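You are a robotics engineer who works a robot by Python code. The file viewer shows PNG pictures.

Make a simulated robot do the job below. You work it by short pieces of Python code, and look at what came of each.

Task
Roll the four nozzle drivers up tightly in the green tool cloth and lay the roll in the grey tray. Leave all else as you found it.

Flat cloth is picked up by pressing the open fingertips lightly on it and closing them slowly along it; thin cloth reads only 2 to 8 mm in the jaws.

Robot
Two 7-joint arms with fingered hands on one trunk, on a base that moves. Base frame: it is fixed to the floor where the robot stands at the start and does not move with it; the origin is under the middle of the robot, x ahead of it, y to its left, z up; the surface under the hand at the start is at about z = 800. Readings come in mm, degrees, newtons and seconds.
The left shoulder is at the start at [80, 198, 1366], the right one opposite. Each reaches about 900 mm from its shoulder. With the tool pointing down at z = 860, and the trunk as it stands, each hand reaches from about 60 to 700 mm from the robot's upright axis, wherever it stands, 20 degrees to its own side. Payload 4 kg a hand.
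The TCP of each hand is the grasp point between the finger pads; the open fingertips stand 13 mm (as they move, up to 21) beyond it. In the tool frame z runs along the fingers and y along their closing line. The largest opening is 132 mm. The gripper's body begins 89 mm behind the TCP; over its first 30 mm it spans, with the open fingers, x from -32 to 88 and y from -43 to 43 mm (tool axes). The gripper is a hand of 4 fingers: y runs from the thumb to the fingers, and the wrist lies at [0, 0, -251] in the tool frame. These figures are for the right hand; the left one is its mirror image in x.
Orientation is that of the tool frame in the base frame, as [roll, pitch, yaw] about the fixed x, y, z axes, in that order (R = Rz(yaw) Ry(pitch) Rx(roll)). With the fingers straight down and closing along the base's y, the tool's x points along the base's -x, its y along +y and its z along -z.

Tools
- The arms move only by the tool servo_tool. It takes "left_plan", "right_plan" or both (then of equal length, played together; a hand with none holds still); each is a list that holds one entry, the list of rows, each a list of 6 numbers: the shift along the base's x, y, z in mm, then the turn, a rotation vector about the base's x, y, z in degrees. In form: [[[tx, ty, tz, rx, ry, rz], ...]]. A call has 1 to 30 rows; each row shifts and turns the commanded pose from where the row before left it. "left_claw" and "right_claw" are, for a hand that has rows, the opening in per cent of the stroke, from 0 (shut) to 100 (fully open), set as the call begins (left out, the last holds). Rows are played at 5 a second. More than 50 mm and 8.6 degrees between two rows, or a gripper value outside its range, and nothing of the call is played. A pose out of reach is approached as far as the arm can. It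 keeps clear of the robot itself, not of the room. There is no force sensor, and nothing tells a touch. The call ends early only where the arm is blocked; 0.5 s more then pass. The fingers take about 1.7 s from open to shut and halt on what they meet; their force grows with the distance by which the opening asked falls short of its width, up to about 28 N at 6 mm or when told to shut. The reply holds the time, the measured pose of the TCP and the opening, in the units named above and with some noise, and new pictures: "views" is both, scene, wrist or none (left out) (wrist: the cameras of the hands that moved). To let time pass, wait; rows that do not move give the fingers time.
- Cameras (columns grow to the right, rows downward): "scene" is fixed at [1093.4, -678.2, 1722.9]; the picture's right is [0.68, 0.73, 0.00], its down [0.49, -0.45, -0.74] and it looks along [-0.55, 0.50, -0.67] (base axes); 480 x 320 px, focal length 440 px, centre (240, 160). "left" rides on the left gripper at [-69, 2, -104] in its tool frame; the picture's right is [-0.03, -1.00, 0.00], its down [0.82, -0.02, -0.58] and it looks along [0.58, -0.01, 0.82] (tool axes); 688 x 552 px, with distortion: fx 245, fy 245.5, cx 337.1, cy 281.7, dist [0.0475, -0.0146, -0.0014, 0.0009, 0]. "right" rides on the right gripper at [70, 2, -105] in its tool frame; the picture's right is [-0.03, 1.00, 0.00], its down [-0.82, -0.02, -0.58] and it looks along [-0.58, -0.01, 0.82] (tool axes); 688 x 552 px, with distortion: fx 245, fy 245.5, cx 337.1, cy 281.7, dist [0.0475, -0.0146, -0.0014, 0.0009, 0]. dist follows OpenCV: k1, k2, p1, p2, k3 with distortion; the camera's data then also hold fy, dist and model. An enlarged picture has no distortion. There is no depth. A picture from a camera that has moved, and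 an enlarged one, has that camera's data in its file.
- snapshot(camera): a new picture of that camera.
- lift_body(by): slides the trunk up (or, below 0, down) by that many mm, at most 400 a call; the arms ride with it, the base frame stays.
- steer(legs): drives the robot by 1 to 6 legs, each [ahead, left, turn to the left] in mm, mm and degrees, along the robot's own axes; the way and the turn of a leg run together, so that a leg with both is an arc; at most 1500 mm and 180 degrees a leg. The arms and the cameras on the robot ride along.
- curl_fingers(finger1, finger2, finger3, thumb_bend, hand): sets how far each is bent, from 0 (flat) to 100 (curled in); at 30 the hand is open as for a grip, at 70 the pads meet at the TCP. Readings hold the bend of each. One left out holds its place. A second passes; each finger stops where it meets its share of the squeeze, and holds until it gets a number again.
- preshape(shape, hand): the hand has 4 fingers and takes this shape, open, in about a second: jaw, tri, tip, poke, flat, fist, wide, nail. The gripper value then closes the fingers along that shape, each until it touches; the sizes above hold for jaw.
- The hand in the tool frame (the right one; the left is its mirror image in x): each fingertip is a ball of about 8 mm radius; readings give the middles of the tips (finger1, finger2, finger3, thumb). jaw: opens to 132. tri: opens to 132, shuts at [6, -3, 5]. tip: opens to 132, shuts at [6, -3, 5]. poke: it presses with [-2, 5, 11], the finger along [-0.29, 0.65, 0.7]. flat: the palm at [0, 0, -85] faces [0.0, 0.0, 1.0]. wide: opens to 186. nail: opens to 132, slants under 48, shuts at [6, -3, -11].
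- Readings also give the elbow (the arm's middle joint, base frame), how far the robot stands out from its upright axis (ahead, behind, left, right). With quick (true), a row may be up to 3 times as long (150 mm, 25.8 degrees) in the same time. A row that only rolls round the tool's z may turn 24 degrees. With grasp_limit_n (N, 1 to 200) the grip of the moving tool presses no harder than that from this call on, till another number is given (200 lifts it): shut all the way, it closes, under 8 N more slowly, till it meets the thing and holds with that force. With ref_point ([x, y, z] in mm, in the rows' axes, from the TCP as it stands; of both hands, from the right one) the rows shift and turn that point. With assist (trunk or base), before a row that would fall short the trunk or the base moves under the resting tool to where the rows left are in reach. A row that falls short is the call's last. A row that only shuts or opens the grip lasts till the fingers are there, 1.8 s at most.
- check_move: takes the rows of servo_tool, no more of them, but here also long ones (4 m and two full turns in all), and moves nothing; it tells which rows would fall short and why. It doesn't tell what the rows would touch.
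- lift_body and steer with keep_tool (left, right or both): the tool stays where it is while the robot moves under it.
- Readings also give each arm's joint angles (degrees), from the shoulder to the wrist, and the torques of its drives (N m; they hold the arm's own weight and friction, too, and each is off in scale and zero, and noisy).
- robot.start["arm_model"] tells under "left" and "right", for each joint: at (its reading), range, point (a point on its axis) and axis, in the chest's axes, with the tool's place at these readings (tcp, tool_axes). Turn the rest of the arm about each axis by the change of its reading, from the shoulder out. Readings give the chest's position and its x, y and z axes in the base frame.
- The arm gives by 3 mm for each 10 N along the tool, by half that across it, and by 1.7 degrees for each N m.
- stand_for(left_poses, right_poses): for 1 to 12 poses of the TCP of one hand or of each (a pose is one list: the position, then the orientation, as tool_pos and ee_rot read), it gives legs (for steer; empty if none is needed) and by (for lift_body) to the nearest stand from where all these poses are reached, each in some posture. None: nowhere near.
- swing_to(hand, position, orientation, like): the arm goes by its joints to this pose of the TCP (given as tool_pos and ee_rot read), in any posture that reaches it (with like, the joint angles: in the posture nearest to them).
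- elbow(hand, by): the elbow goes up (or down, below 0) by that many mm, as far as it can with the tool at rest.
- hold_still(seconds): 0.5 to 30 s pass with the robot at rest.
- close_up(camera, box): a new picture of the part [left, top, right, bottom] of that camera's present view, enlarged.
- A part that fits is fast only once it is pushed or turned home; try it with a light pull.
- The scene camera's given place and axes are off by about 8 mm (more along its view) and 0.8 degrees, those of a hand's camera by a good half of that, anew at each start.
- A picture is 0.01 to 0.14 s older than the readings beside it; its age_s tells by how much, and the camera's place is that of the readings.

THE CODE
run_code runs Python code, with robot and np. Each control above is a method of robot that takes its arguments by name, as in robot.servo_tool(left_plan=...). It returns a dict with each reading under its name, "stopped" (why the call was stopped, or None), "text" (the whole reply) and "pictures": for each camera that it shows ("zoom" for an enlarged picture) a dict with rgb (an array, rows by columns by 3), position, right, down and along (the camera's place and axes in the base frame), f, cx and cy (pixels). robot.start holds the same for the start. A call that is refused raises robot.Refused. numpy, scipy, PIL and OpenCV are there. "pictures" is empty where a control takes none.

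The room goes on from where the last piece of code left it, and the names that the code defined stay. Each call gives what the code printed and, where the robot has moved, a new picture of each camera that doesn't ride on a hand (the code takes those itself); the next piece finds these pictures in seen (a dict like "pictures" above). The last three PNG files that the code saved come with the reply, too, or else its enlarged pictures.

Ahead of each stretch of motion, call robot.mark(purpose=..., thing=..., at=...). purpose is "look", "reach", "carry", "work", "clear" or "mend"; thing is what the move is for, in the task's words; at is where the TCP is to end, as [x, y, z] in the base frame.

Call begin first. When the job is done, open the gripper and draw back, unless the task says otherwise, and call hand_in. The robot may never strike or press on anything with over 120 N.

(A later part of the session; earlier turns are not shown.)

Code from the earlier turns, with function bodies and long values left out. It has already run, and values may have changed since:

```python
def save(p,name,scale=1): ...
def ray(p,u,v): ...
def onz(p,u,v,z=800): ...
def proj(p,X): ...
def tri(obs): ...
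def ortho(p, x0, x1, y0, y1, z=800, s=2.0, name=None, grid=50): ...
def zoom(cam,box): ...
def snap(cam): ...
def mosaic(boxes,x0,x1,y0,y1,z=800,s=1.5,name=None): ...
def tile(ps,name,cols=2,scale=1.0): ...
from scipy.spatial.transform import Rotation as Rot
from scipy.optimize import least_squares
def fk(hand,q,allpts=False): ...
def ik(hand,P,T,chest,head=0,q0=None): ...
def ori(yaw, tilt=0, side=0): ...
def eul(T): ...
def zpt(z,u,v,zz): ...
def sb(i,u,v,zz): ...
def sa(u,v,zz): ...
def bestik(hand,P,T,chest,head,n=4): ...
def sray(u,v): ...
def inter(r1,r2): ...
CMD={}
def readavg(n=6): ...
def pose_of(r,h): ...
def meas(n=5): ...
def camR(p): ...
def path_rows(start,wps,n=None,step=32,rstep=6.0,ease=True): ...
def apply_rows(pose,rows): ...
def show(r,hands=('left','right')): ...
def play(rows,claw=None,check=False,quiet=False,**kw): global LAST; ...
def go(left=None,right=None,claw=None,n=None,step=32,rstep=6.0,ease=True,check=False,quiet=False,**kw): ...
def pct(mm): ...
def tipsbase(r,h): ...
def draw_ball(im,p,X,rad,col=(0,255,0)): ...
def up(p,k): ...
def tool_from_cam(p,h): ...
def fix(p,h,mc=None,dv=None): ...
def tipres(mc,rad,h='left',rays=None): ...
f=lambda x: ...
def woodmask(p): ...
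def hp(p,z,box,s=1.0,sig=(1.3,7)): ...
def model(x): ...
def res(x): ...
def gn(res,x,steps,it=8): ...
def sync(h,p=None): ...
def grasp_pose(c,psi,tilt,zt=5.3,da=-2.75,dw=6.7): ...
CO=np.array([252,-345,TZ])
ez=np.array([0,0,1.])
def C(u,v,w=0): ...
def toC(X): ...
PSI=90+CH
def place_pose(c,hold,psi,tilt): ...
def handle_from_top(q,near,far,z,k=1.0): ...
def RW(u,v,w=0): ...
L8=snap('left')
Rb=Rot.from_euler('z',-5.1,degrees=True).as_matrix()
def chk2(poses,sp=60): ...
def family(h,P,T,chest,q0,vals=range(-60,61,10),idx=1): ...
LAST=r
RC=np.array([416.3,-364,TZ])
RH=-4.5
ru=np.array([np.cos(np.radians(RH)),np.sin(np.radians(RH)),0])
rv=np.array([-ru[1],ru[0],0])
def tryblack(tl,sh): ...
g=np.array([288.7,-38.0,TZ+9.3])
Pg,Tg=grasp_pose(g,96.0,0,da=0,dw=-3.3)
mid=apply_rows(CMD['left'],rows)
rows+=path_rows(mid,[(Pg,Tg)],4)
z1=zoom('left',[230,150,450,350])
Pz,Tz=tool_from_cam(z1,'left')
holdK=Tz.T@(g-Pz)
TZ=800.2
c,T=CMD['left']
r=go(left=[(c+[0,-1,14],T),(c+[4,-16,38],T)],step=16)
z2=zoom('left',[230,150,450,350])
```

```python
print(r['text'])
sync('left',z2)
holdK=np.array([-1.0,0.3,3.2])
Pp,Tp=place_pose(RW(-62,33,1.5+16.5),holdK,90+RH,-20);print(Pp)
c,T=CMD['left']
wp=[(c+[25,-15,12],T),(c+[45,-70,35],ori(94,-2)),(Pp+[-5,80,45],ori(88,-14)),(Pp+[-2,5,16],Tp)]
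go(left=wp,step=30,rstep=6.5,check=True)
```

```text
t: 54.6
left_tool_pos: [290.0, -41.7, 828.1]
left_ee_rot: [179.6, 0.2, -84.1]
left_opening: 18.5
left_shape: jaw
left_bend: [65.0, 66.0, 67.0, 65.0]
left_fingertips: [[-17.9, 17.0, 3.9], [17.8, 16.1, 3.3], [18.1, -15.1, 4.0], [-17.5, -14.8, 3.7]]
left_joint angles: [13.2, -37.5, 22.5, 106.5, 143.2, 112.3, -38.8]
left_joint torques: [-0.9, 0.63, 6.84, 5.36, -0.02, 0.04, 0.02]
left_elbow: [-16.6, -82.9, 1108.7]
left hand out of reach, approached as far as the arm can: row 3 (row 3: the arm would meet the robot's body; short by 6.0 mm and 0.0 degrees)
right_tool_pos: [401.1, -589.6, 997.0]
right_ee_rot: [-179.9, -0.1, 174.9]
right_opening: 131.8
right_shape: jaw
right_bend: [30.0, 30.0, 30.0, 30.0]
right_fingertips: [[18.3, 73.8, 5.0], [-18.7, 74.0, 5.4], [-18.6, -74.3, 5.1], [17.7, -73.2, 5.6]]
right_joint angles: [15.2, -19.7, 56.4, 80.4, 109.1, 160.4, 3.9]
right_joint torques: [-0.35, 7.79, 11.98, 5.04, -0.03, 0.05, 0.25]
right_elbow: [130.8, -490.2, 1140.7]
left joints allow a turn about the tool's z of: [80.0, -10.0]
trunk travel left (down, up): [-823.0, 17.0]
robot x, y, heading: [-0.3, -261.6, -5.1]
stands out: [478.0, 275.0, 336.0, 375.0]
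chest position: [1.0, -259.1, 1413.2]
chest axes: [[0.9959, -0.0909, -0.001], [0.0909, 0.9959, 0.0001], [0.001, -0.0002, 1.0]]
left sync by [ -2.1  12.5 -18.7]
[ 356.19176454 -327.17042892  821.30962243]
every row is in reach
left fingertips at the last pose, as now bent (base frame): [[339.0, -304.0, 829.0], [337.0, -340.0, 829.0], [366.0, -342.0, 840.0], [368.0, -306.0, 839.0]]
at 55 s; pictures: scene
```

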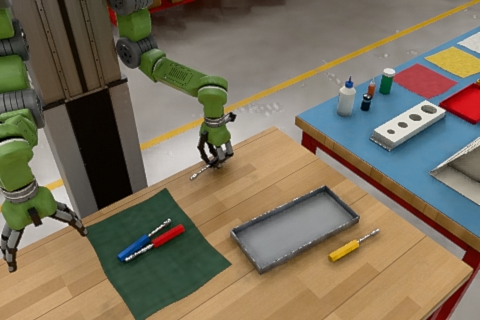

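```python
_play=play
def play(rows,claw=None,check=False,quiet=False,**kw):
    r=_play(rows,claw,check,quiet,**kw)
    if not check:
        bad=[l for l in r['text'].split('\n') if 'reach' in l or 'short' in l or 'block' in l]
        if bad:
            print('!!!',bad)
            for h in rows: sync(h)
            raise RuntimeError('fell short')
    return r
robot.mark(purpose='carry',thing='black nozzle driver',at=[float(v) for v in Pp])
r=go(left=wp,step=32,rstep=6.5)
L10=snap('left');z2=zoom('left',[230,150,450,350]);z3=zoom('left',[200,60,480,400]);tile([z2,z3],'A.png')
print(tool_from_cam(L10,'left')[0]-CMD['left'][0])
```

```text
left pos [ 352.  -325.8  838.8] err [-2.2 -3.6  1.5] rot err [-0.4  0.1 -0. ] open 16.9 
  tips [[-17.9, 14.7, 4.4], [17.9, 14.3, 4.4], [18.2, -12.7, 2.7], [-18.5, -12.1, 3.9]] 
  q [-50.6, -16.2, 16.7, 94.5, 134.3, 98.9, 21.4] elbow [94.5, -60.8, 1084.7]
t 58.0 stopped None chest [2.3, -261.0, 1411.9] base [-0.3, -261.6, -5.1]
[-1.84343925 -1.72931252  2.01856238]
at 58 s; pictures: scene, A.png
```

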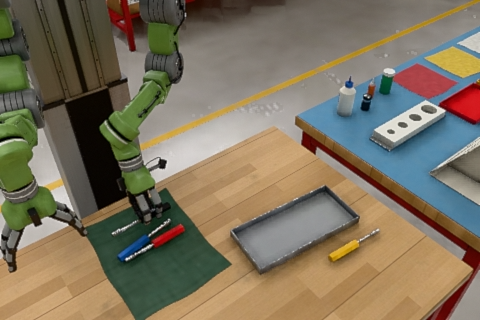

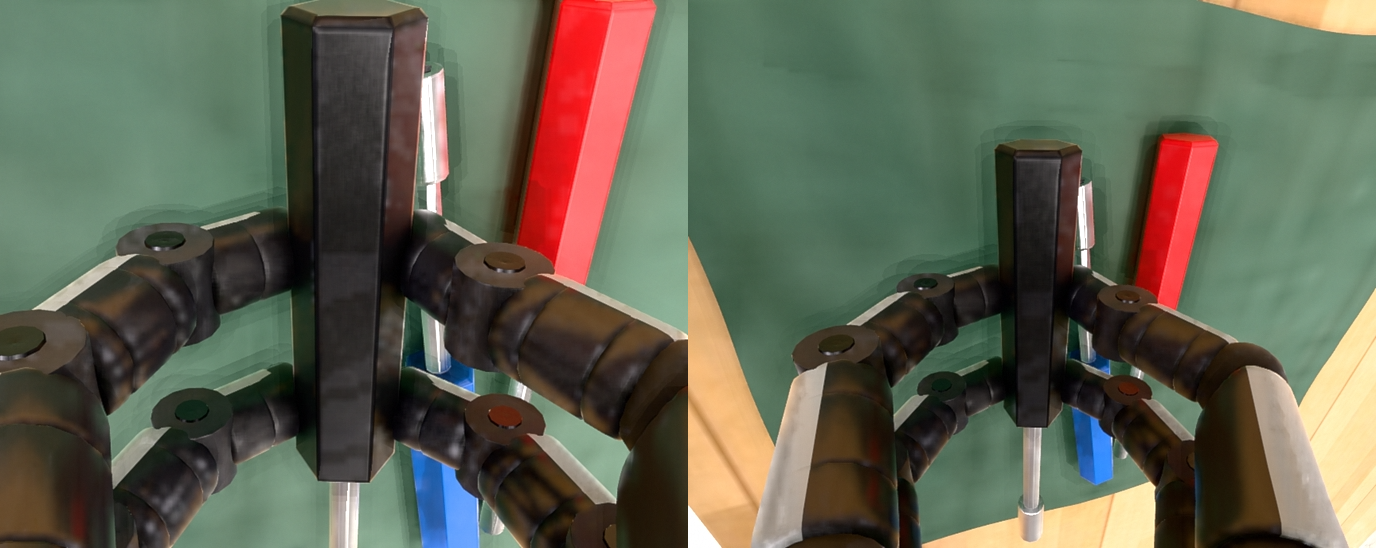

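```python
def pnp_top(z,pts,h='left',L=86.5,W=10.3):
    q=fix(z,h);P,T=tool_from_cam(z,h)
    obj=np.array([[-L/2,W/2,0],[-L/2,-W/2,0],[L/2,W/2,0],[L/2,-W/2,0]])
    def f(x):
        R=Rot.from_euler('zy',x[3:5],degrees=True).as_matrix()
        X=P+(obj@R.T+x[:3])@T.T
        return (proj(q,X)-np.array(pts)).ravel()
    s_=least_squares(f,[-15,0,-8,0,0]);print(np.round(s_.x,1),np.round(s_.fun,1))
pnp_top(z1,[(316,22),(388,22),(318,461),(371,461)])
pnp_top(z2,[(315,40),(392,40),(319,481),(370,481)])
a=ortho(fix(L8,'left'),360,450,-380,-255,z=TZ+20.1,s=6,grid=10);b=ortho(fix(z3,'left'),360,450,-380,-255,z=TZ+20.1,s=6,grid=10)
tile([a,b],'A.png')
print(fix(L8,'left')['position'],fix(z3,'left')['position'])
```

```text
[-16.1   1.3  -6.1  -1.1  -0.7] [-0.3 -0.3  0.3  0.1  2.8  0.  -2.7  0.2]
[-15.2   1.2 -12.6  -1.   -2.5] [-0.2 -0.3  0.1  0.2  1.2 -0.1 -1.1  0.1]
[ 357.94326623 -268.96617902  996.72054798] [ 315.56267488 -244.10541501  943.36044016]
at 58 s; pictures: A.png
```

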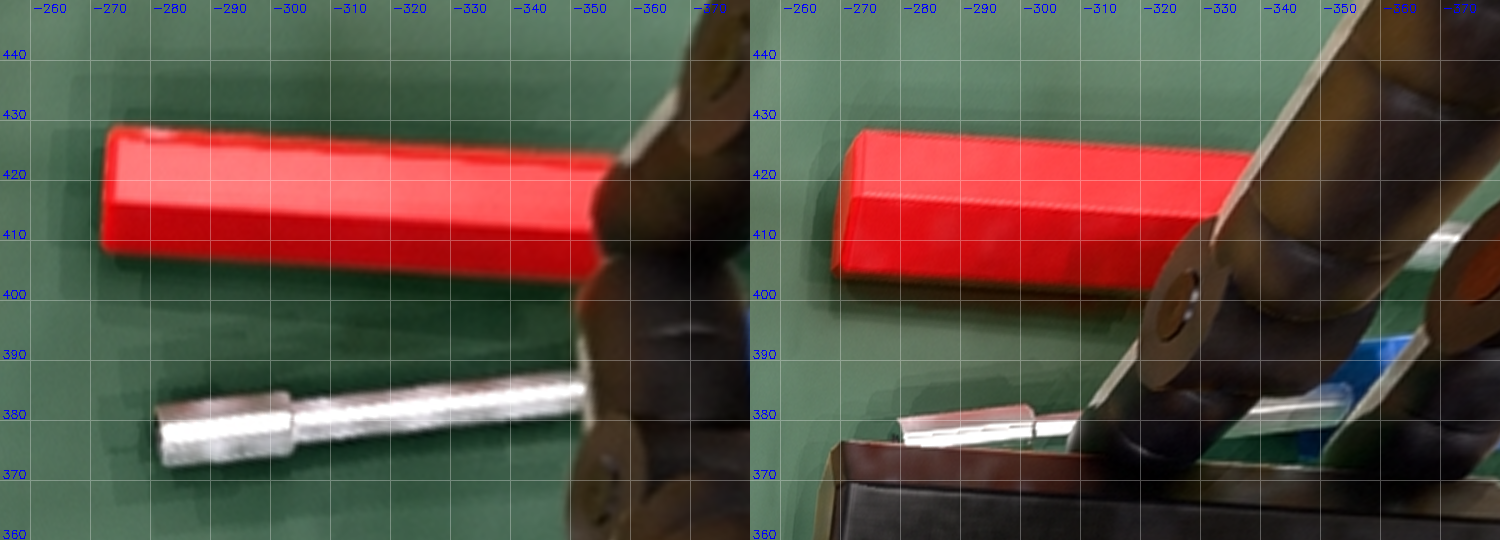

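```python
sync('left',L10)
T0_=ori(90+RH,0);zc_=15.8
robot.mark(purpose='carry',thing='black nozzle driver',at=[float(v) for v in RW(-49,33,zc_)])
r=go(left=[(RW(-70,33,zc_+11),ori(90+RH,-6)),(RW(-68,33,zc_+1),T0_),(RW(-60,33,zc_),T0_),(RW(-48,33,zc_),T0_)],step=8,rstep=5)
z3=zoom('left',[200,60,480,400]);print(tool_from_cam(z3,'left')[0]-CMD['left'][0])
zr=zoom('right',[440,110,688,308]);zs=zoom('scene',[105,195,210,265]);tile([z3,zr,zs],'A.png')
```

```text
left sync by [-1.9 -2.3  1.9]
left pos [ 371.1 -325.1  814.1] err [ 0.1  2.2 -1.9] rot err [ 0.1  0.3 -0.1] open 16.0 
  tips [[-18.2, 12.8, 2.6], [18.4, 12.5, 2.8], [18.3, -10.7, 2.9], [-17.6, -11.0, 3.2]] 
  q [-37.9, -2.8, 16.9, 78.1, 143.1, 112.8, 1.5] elbow [143.1, -116.2, 1089.5]
t 60.2 stopped None chest [2.8, -261.4, 1411.9] base [-0.3, -261.6, -5.1]
[-0.37944999  2.62418272 -0.63151306]
at 60 s; pictures: scene, A.png
```

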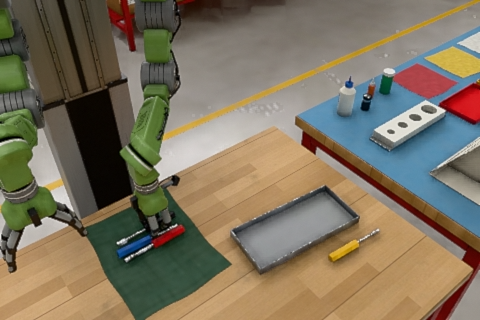

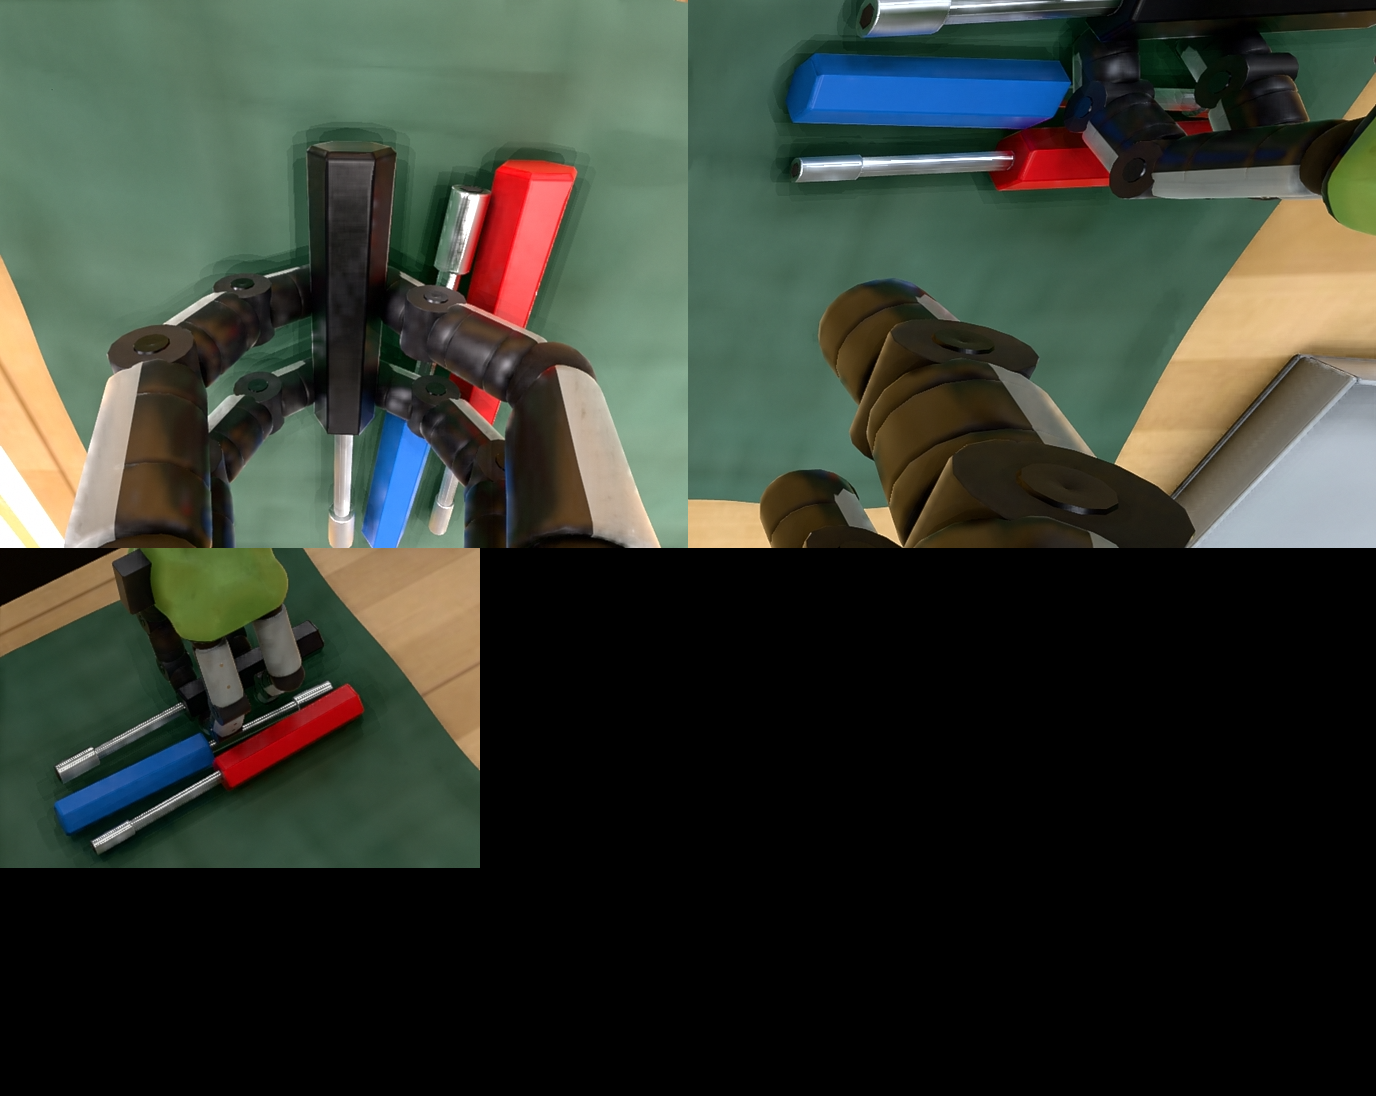

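```python
def orthoF(p,O,eu_,u0,u1,v0,v1,w,s=4,grid=10,name=None):
    # ortho picture in a turned frame; up = +u, left = +v
    a=np.arctan2(eu_[1],eu_[0]);R=Rot.from_euler('z',-a).as_matrix()
    q=dict(p);q['position']=R@(p['position']-O)
    for k in ('right','down','along'): q[k]=R@p[k]
    return ortho(q,u0,u1,v0,v1,w,s,name,grid)
a=orthoF(fix(z3,'left'),RC,ru,-70,25,-105,105,11.8,s=5);b=orthoF(zr,RC,ru,-70,25,-105,105,11.8,s=5)
tile([a,b],'A.png',cols=1)
print(np.round((tipsbase(LAST,'left')-RC)@np.array([ru,rv,ez]).T,1))
```

```text
[[-60.9  53.5  11.4]
 [-60.7  16.9  11.1]
 [-37.5  16.9  10.9]
 [-37.1  52.8  10.7]]
at 60 s; pictures: A.png
```

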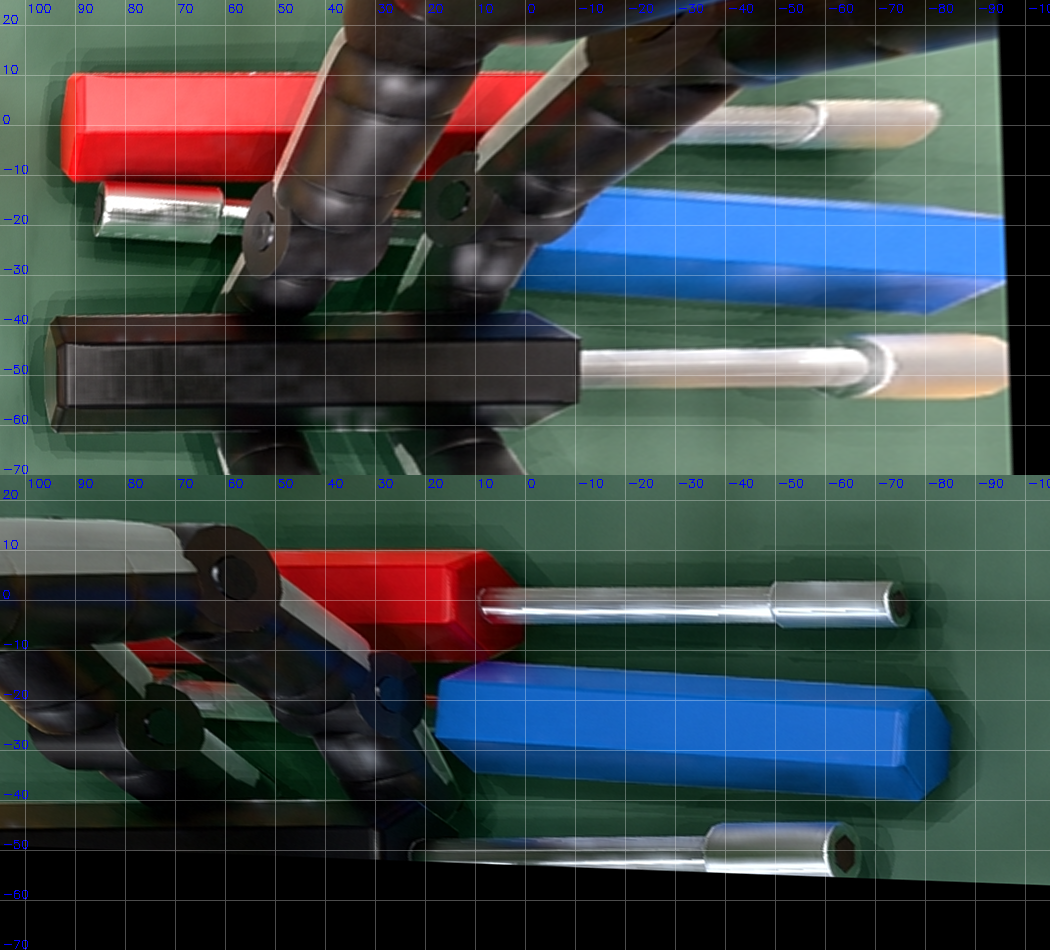

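```python
def ballpose(u,v,w,tilt,half,side,O=None,psi=None):
    # tool pose that puts the rear (side=-1) or front (side=+1) balls' middle at row-frame (u,v,w); half = half distance between ball middles
    T=ori(90+RH if psi is None else psi,tilt)
    return (RW if O is None else O)(u,v,w)-T@np.array([0,-side*half,5.2]),T
c,T=CMD['left'];c_r=(c-RC)@np.array([ru,rv,ez]).T;print(c_r)
robot.mark(purpose='carry',thing='black nozzle driver',at=[float(v) for v in ballpose(-55,32,12,-25,21.5,-1)[0]])
r=play({'left':[list(-3*ru+0.7*ez)+[0,0,0],list(-2*ru+0.7*ez)+[0,0,0],[0]*6]},claw={'left':pct(27)})
z3=zoom('left',[200,60,480,400])
a=orthoF(fix(z3,'left'),RC,ru,-80,25,-105,105,11.8,s=5,name='A.png')
print(np.round((tipsbase(LAST,'left')-RC)@np.array([ru,rv,ez]).T,1))
```

```text
[-48.   33.   15.8]
left pos [ 364.7 -323.3  817. ] err [-1.4  3.6 -0.4] rot err [ 0.1  0.2 -0.1] open 24.5 
  tips [[-18.3, 18.1, 3.6], [18.6, 17.7, 3.9], [18.1, -15.9, 3.3], [-17.7, -16.8, 4.5]] 
  q [-38.4, -3.9, 17.3, 79.2, 142.7, 113.3, 1.8] elbow [142.1, -111.2, 1091.0]
t 61.3 stopped None chest [2.8, -261.4, 1411.9] base [-0.3, -261.7, -5.1]
[[-72.7  54.9  13.3]
 [-72.4  18.   12.9]
 [-38.8  18.4  13.4]
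 [-37.8  54.2  12.3]]
at 61 s; pictures: scene, A.png
```

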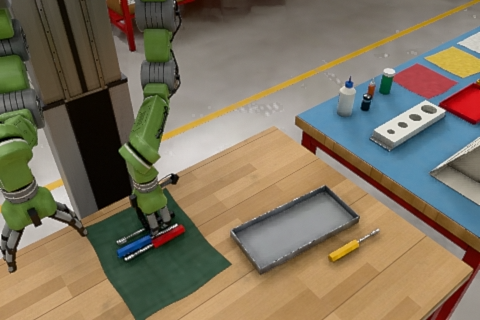

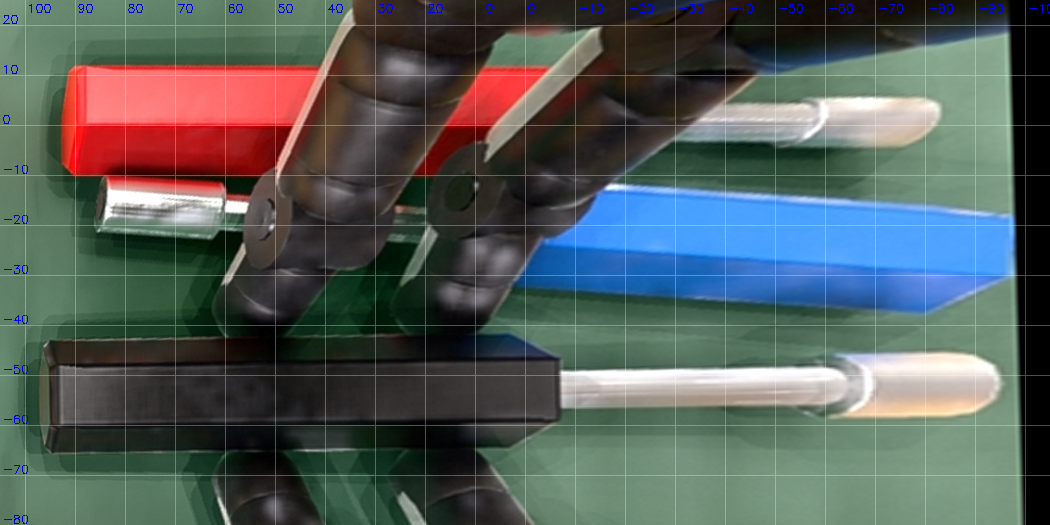

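```python
r=play({'left':[list(-2*ru-0.7*ez)+[0,0,0],list(-1*ru)+[0,0,0],[0]*6]},claw={'left':pct(33)})
z3=zoom('left',[200,60,480,400])
a=orthoF(fix(z3,'left'),RC,ru,-90,25,-105,105,11.8,s=5,name='A.png')
print(np.round((tipsbase(LAST,'left')-RC)@np.array([ru,rv,ez]).T,1))
```

```text
left pos [ 363.1 -324.4  815.8] err [ 0.   2.3 -0.9] rot err [ 0.1 -0.  -0.1] open 32.8 
  tips [[-17.9, 24.0, 4.8], [18.5, 24.4, 5.0], [18.0, -23.6, 4.7], [-18.4, -24.1, 4.1]] 
  q [-38.6, -4.2, 17.3, 79.5, 142.7, 113.4, 2.0] elbow [140.6, -113.3, 1090.1]
t 62.3 stopped None chest [2.6, -261.3, 1411.9] base [-0.3, -261.6, -5.1]
[[-80.1  53.3  10.8]
 [-80.6  16.9  10.6]
 [-32.6  17.3  10.9]
 [-32.   53.7  11.5]]
at 63 s; pictures: scene, A.png
```

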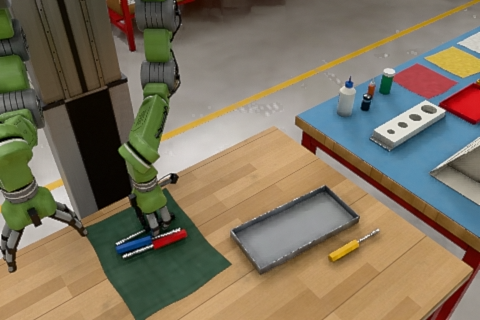

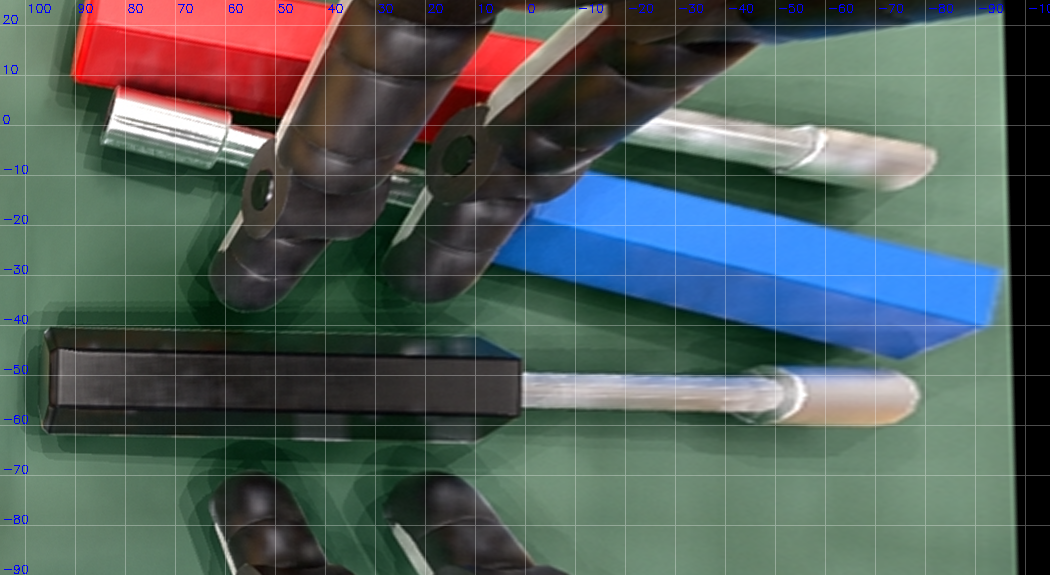

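```python
c,T=CMD['left']
robot.mark(purpose='clear',thing='black nozzle driver',at=[float(v) for v in c+[25,25,75]])
r=go(left=[(c+[1,0,22],T),(c+[8,6,50],T),(c+[25,25,75],ori(84,0))],step=20)
L11=snap('left')
orthoF(fix(L11,'left'),RC,ru,-180,60,-150,150,11.8,s=3.5,grid=25,name='A.png')
Py,Ty=grasp_pose([767,4,TZ+9.3],79.2,0,da=0,dw=-1.3)
for x in (767,900,1000,1100):
    print(x,robot.stand_for(left_poses=[[x,4,814]+eul(Ty)])['text'])
```

```text
left pos [ 391.  -300.1  890.6] err [ 2.9  1.6 -1.1] rot err [ 0.3 -0.2 -0.3] open 33.3 
  tips [[-17.9, 24.0, 4.8], [18.5, 24.4, 5.0], [18.0, -23.6, 4.7], [-18.4, -24.1, 4.1]] 
  q [-33.4, -8.6, 28.5, 84.8, 131.5, 131.8, -15.8] elbow [146.2, -110.8, 1102.4]
t 64.4 stopped None chest [3.4, -260.1, 1413.4] base [-0.3, -261.6, -5.1]
767 legs: [[225.0, 0.0, 0.0]]
by: -100.0
900 legs: [[225.0, 150.0, 0.0]]
by: -300.0
1000 legs: [[1200.0, -300.0, 0.0], [0.0, 0.0, 15.0]]
by: -300.0
1100 legs: [[1200.0, -150.0, 0.0], [0.0, 0.0, 15.0]]
by: 0.0
at 64 s; pictures: scene, A.png
```

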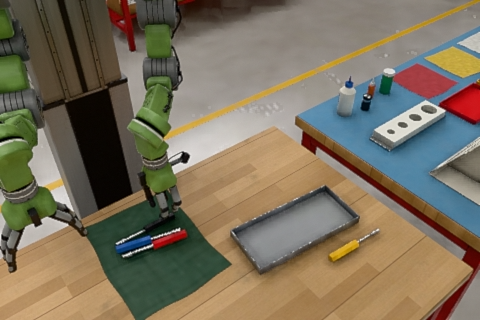

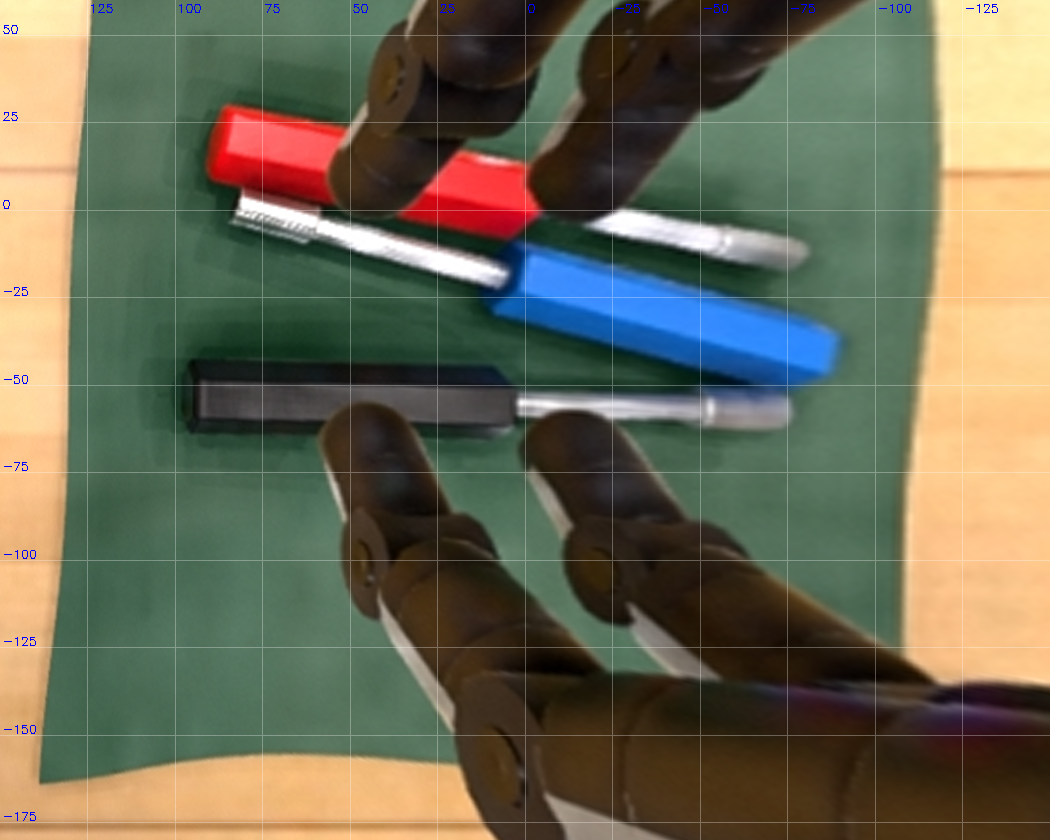

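```python
sync('left',L11);sync('right')
def chkrows(W,n=None):
    rows={h:path_rows(CMD[h],w,n or 30,ease=False) for h,w in W.items()}
    r=robot.check_move(**{h+'_plan':[[[float(v) for v in r] for r in rs]] for h,rs in rows.items()})
    return ' | '.join(l[:150] for l in r['text'].split('\n') if 'fingertips' not in l)
for fw in (130,150,170,190):
    sh=-Rb@np.array([fw,0,0])
    print(fw,chkrows({'left':[(Py+sh+[0,0,60],Ty),(Py+sh+[0,0,-4],Ty)]}))
seq=[(125,60,0),(125,14,0),(22,50,0),(22,14,0),(60,90,0),(150,50,10),(135,22,-30),(190,30,50)]
for d in ([0,0,0],[30,-50,0],[30,-50,-46],[60,-50,0],[60,-90,0],[30,-90,-46],[0,-90,-100]):
    sh=-np.array(d,float)
    print(d,chkrows({'left':[(C(u,58,w)+sh,ori(PSI,t)) for u,w,t in seq],'right':[(C(u,-58,w)+sh,ori(PSI,t)) for u,w,t in seq]}))
```

```text
left sync by [ 2.1  1.4 -0.6]
right sync by [-0.1  0.3  0.4]
130 every row is in reach
150 every row is in reach
170 every row is in reach
190 every row is in reach
[0, 0, 0] left hand would fall short: row 28, 29, 30 (row 28: the arm is stretched; short by 5.0 mm and 3.0 degrees; the last pose is in reach with the trunk mo | right hand would fall short: row 30 (row 30: the arm is stretched; short by 14.0 mm and 11.0 degrees; the last pose is in reach with the trunk moved b
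[30, -50, 0] left hand would fall short: row 30 (row 30: the arm is stretched; short by 12.0 mm and 9.0 degrees; the last pose is in reach with the trunk moved by  | right hand would fall short: row 30 (row 30: the arm is stretched; short by 10.0 mm and 7.0 degrees; the last pose is in reach with the trunk moved by
[30, -50, -46] left hand would fall short: row 30 (row 30: the arm is stretched; short by 6.0 mm and 4.0 degrees; the last pose is in reach with the trunk moved by -
[60, -50, 0] left hand would fall short: row 30 (row 30: the arm is stretched; short by 7.0 mm and 5.0 degrees; the last pose is in reach with the trunk moved by - | right hand would fall short: row 30 (row 30: the arm is stretched; short by 4.0 mm and 2.0 degrees; the last pose is in reach with the trunk moved by 
[60, -90, 0] left hand would fall short: row 30 (row 30: the arm is stretched; short by 4.0 mm and 2.0 degrees; the last pose is in reach with the trunk moved by - | right hand would fall short: row 30 (row 30: the arm is stretched; short by 5.0 mm and 4.0 degrees; the last pose is in reach with the trunk moved by 
[30, -90, -46] right hand would fall short: row 30 (row 30: the arm is stretched; short by 5.0 mm and 3.0 degrees; the last pose is in reach with the trunk moved by 
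[0, -90, -100] right hand would fall short: row 30 (row 30: the arm is stretched; short by 3.0 mm and 2.0 degrees; the last pose is in reach with the trunk moved by
at 64 s; pictures: scene
```

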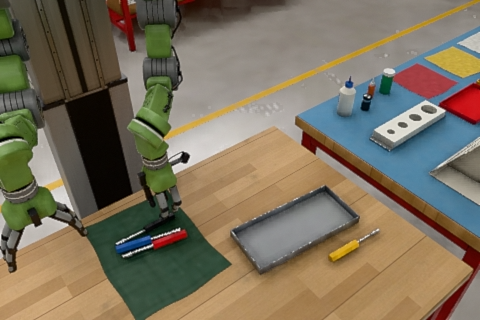

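```python
def evalstand(d):
    sh=-np.array(d,float);out=[]
    out.append('Y:'+chkrows({'left':[(Py+sh+[0,0,60],Ty),(Py+sh+[0,0,-4],Ty)]})[:60])
    for name,sq in (('edge',[(125,60,0),(125,14,0),(20,50,0),(20,12,0),(60,90,0),(150,50,10)]),('roll',[(135,60,0),(130,22,-32),(160,25,0),(185,30,50)]),('far',[(135,60,0),(180,22,-32),(200,25,0),(230,30,50)])):
        s=chkrows({'left':[(C(u,58,w)+sh,ori(PSI,t)) for u,w,t in sq],'right':[(C(u,-58,w)+sh,ori(PSI,t)) for u,w,t in sq]})
        out.append(name+':'+' | '.join(x[:95] for x in s.split(' | ')))
    print(d);print('   '+'\n   '.join(out))
for d in ([130,-12,0],[130,-60,0],[130,-80,-46],[100,-60,-60],[100,-90,-100],[75,-60,-100],[110,-50,-100]): evalstand(d)
```

```text
[130, -12, 0]
   Y:every row is in reach
   edge:every row is in reach
   roll:every row is in reach
   far:left hand would fall short: row 30 (row 30: the arm is stretched; short by 2.0 mm and 4.0 degre
[130, -60, 0]
   Y:left hand would fall short: row 30 (row 30: the arm is stret
   edge:every row is in reach
   roll:every row is in reach
   far:every row is in reach
[130, -80, -46]
   Y:every row is in reach
   edge:every row is in reach
   roll:every row is in reach
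   far:every row is in reach
[100, -60, -60]
   Y:left hand would fall short: row 30 (row 30: the arm is stret
   edge:every row is in reach
   roll:every row is in reach
   far:every row is in reach
[100, -90, -100]
   Y:every row is in reach
   edge:every row is in reach
   roll:left hand would fall short: row 30 (row 30: joint 4, 6 at its end (1 is at the shoulder); short
   far:every row is in reach
[75, -60, -100]
   Y:left hand would fall short: row 29, 30 (row 29: the arm is s
   edge:every row is in reach
   roll:right hand would fall short: row 30 (row 30: joint 4, 6 at its end (1 is at the shoulder); shor
   far:every row is in reach
[110, -50, -100]
   Y:every row is in reach
   edge:every row is in reach
   roll:right hand would fall short: row 30 (row 30: joint 4, 6 at its end (1 is at the shoulder); shor
   far:right hand would fall short: row 30 (row 30: joint 4, 6 at its end (1 is at the shoulder); shor
at 64 s; pictures: scene
```

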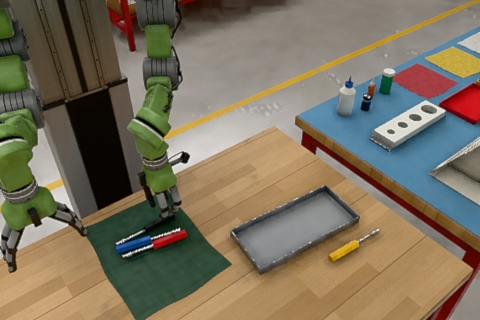

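```python
evalstand([145,-45,0])
d=Rb.T@np.array([145,-45,0]);print(d)
```

```text
[145, -45, 0]
   Y:every row is in reach
   edge:every row is in reach
   roll:every row is in reach
   far:every row is in reach
[148.42619784 -31.9321749    0.        ]
at 64 s; pictures: scene
```

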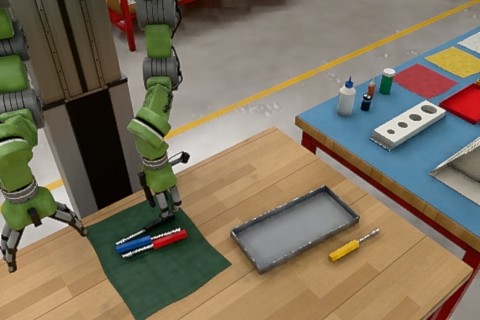

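```python
robot.mark(purpose='reach',thing='yellow nozzle driver',at=[float(v) for v in Py])
r=robot.steer(legs=[[148,-32,0]]);LAST=r;print(r['stopped'],r['t'],r['robot x, y, heading'],r['chest position'])
sync('left');sync('right')
c,T=CMD['left']
wp=[(np.array([680,-150,897.]),ori(81,0)),(Py+[-6,-22,58],Ty),(Py+[0,-2,36],Ty)]
if not r['stopped']:
    go(left=wp+[(Py+[0,0,-4],Ty)],check=True)
    r=go(left=wp,step=40,claw={'left':pct(36)})
    zy=zoom('left',[230,80,460,400]);L12=snap('left')
    a=ortho(fix(zy,'left'),715,810,-80,120,z=TZ+18.6,s=5,grid=10,name='A.png');save(L12,'L.png')
```

```text
None 66.5 [142.7, -303.5, -5.2] [145.3, -305.7, 1414.1]
left sync by [ 1.43e+02 -4.30e+01  1.00e-01]
right sync by [143.2 -43.8  -0.7]
every row is in reach
left fingertips at the last pose, as now bent (base frame): [[745.0, 25.0, 805.0], [738.0, -10.0, 805.0], [785.0, -19.0, 805.0], [792.0, 16.0, 805.0]]
left pos [766.9   1.1 848.5] err [-0.1 -0.9 -1. ] rot err [-0.1 -0.2 -0.1] open 37.0 
  tips [[-18.4, 25.1, 5.5], [18.5, 26.7, 5.0], [18.3, -26.4, 4.8], [-17.8, -25.9, 4.8]] 
  q [17.5, 35.6, 7.6, 39.0, 150.2, 98.5, -53.4] elbow [472.8, -60.5, 1178.4]
t 70.3 stopped None chest [146.1, -303.3, 1414.4] base [142.5, -303.4, -5.2]
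at 70 s; pictures: scene, A.png, L.png
```

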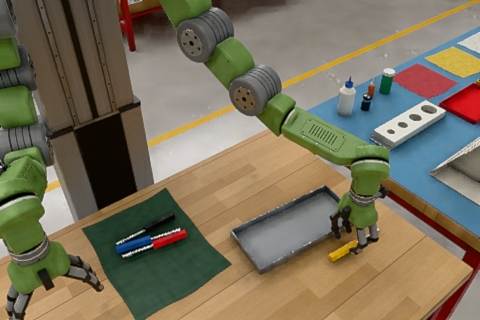

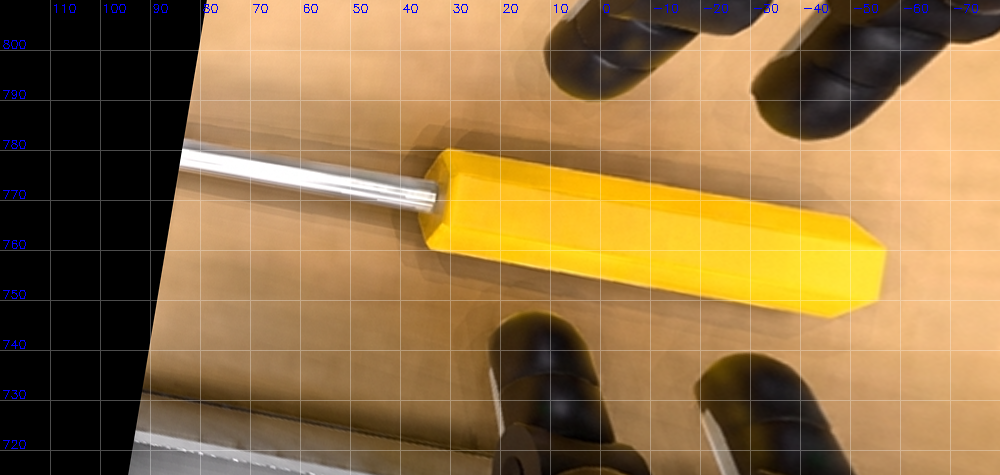

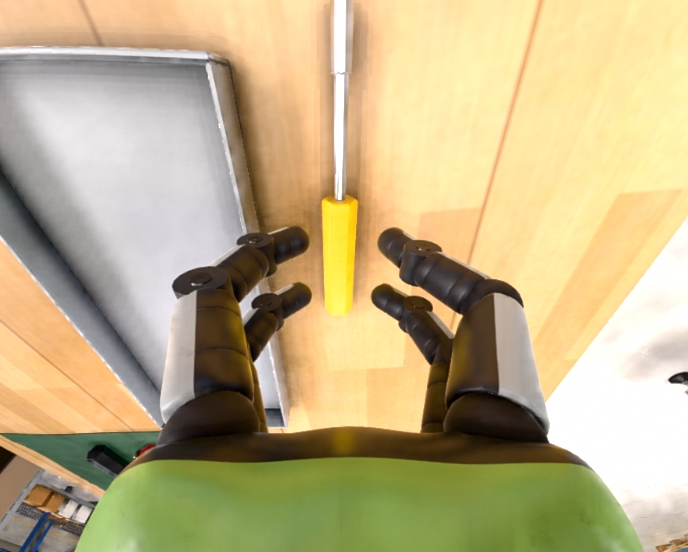

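```python
zt=zoom('left',[170,30,400,260]);save(zt,'A.png',1.5)
q=fix(L12,'left')
for uv in ((230,66),(248,160),(261,228)): print('bottom',np.round(onz(q,*uv,TZ),1))
for uv in ((214,57),(232,160),(245,232)): print('top',[np.round(onz(q,*uv,TZ+h),1) for h in (22,25,28)])
g=np.array([765.3,0.5,TZ+9.3]);n=np.array([np.cos(np.radians(-10.3)),np.sin(np.radians(-10.3)),0])
print([(onz(q,*uv,TZ)-g)@n for uv in ((230,66),(248,160),(261,228))])
```

```text
bottom [727.4  98.3 800.2]
bottom [720.4  58.4 800.2]
bottom [713.2  17.  800.2]
top [array([728.7,  98.9, 822.2]), array([729.7,  98.4, 825.2]), array([730.7,  97.9, 828.2])]
top [array([720. ,  62.1, 822.2]), array([721.2,  62.4, 825.2]), array([722.5,  62.7, 828.2])]
top [array([711.5,  24.3, 822.2]), array([712.9,  25.4, 825.2]), array([714.3,  26.6, 828.2])]
[np.float64(-54.799447590811596), np.float64(-54.5364867241276), np.float64(-54.20697710993542)]
at 70 s; pictures: A.png
```

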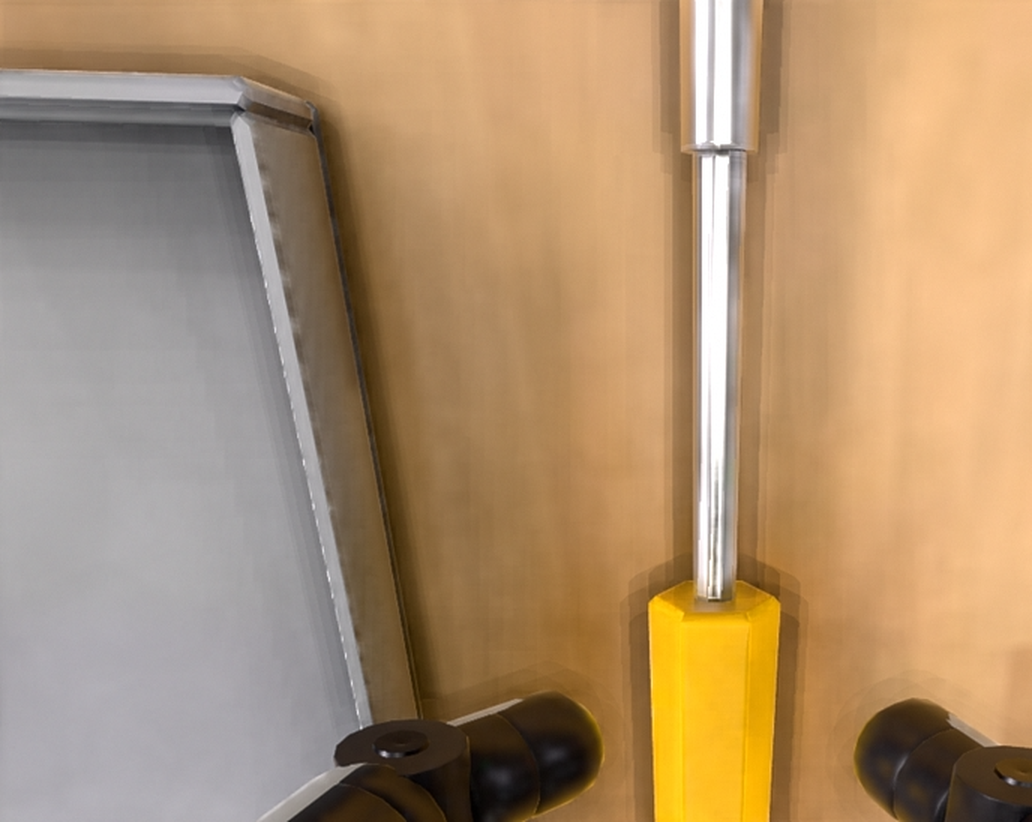

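```python
sync('left',L12)
Pg,Tg=grasp_pose(g,79.7,0,da=0.7,dw=-3.8);print(Pg)
robot.mark(purpose='reach',thing='yellow nozzle driver',at=[float(v) for v in Pg])
r=go(left=[(Pg+[0,0,12],Tg),(Pg,Tg)],step=12,claw={'left':pct(32)})
print(r['left_joint torques'],np.round(tipsbase(r,'left'),1))
z0=zoom('left',[230,150,450,350]);print(tool_from_cam(z0,'left')[0])
save(z0,'A.png')
```

```text
left sync by [-0.4 -1.3 -1.3]
[7.65988720e+02 3.74838449e-01 8.11000000e+02]
left pos [7.658e+02 2.000e-01 8.152e+02] err [-0.2 -0.2  4.2] rot err [-0.   0.3 -0.1] open 32.3 
  tips [[-17.6, 23.9, 4.7], [18.2, 23.9, 4.9], [18.1, -22.4, 4.0], [-18.5, -23.9, 4.5]] 
  q [17.4, 44.4, -1.5, 29.3, 155.0, 85.9, -47.6] elbow [493.5, -59.5, 1194.6]
t 71.6 stopped None chest [145.8, -303.6, 1414.5] base [142.5, -303.4, -5.2]
[-0.95, 16.29, 10.1, 4.34, -0.03, 0.18, -0.11] [[745.4  21.8 810.6]
 [739.  -13.4 810.5]
 [784.5 -21.6 811.1]
 [792.6  14.1 810.5]]
[766.02209339   2.306012   813.91738001]
at 72 s; pictures: scene, A.png
```

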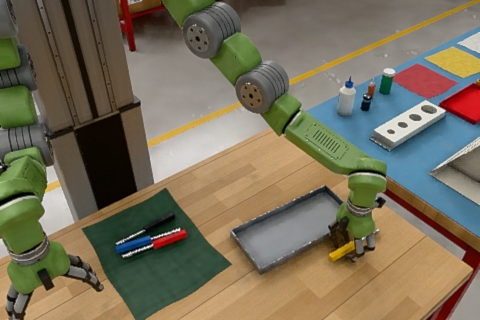

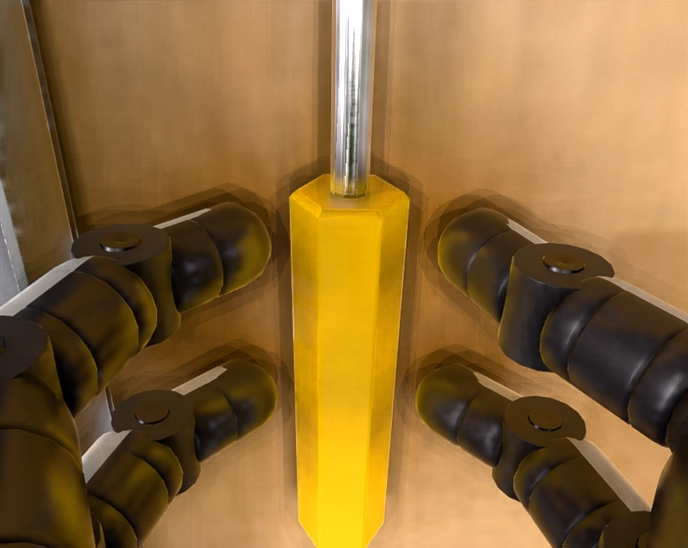

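```python
r=play({'left':[[0,0,-1.2,0,0,0],[0]*6,[0]*6,[0]*6,[0]*6]},claw={'left':0},grasp_limit_n=22)
z1=zoom('left',[230,150,450,350]);print(tool_from_cam(z1,'left')[0])
c,T=CMD['left']
robot.mark(purpose='carry',thing='yellow nozzle driver',at=[float(v) for v in RW(-76,-33,16)])
r=go(left=[(c+[0,0,20],T),(c+[-3,-3,48],T)],step=18,grasp_limit_n=12)
z2=zoom('left',[230,150,450,350]);tile([z1,z2],'A.png')
```

```text
left pos [7.673e+02 1.000e-01 8.124e+02] err [ 1.3 -0.3  2.6] rot err [ 0.   0.2 -0.1] open 19.8 
  tips [[-17.7, 16.6, 3.8], [18.2, 16.3, 4.0], [17.9, -14.9, 4.3], [-18.0, -15.2, 4.0]] 
  q [17.3, 44.6, -1.7, 29.1, 155.1, 85.4, -47.3] elbow [491.1, -58.0, 1193.6]
t 73.1 stopped None chest [145.8, -303.6, 1414.4] base [142.6, -303.4, -5.2]
[767.22291889   1.72004364 813.47651957]
left pos [760.5  -1.1 859.9] err [-2.5  1.5  2.1] rot err [-0.1  0.2 -0.1] open 19.3 
  tips [[-17.7, 16.6, 3.8], [18.2, 16.3, 4.0], [17.9, -15.7, 5.0], [-17.7, -16.2, 5.0]] 
  q [17.2, 32.0, 11.2, 42.4, 147.6, 103.4, -54.7] elbow [464.7, -64.2, 1171.0]
t 74.6 stopped None chest [145.9, -303.5, 1414.4] base [142.5, -303.4, -5.2]
at 75 s; pictures: scene, A.png
```

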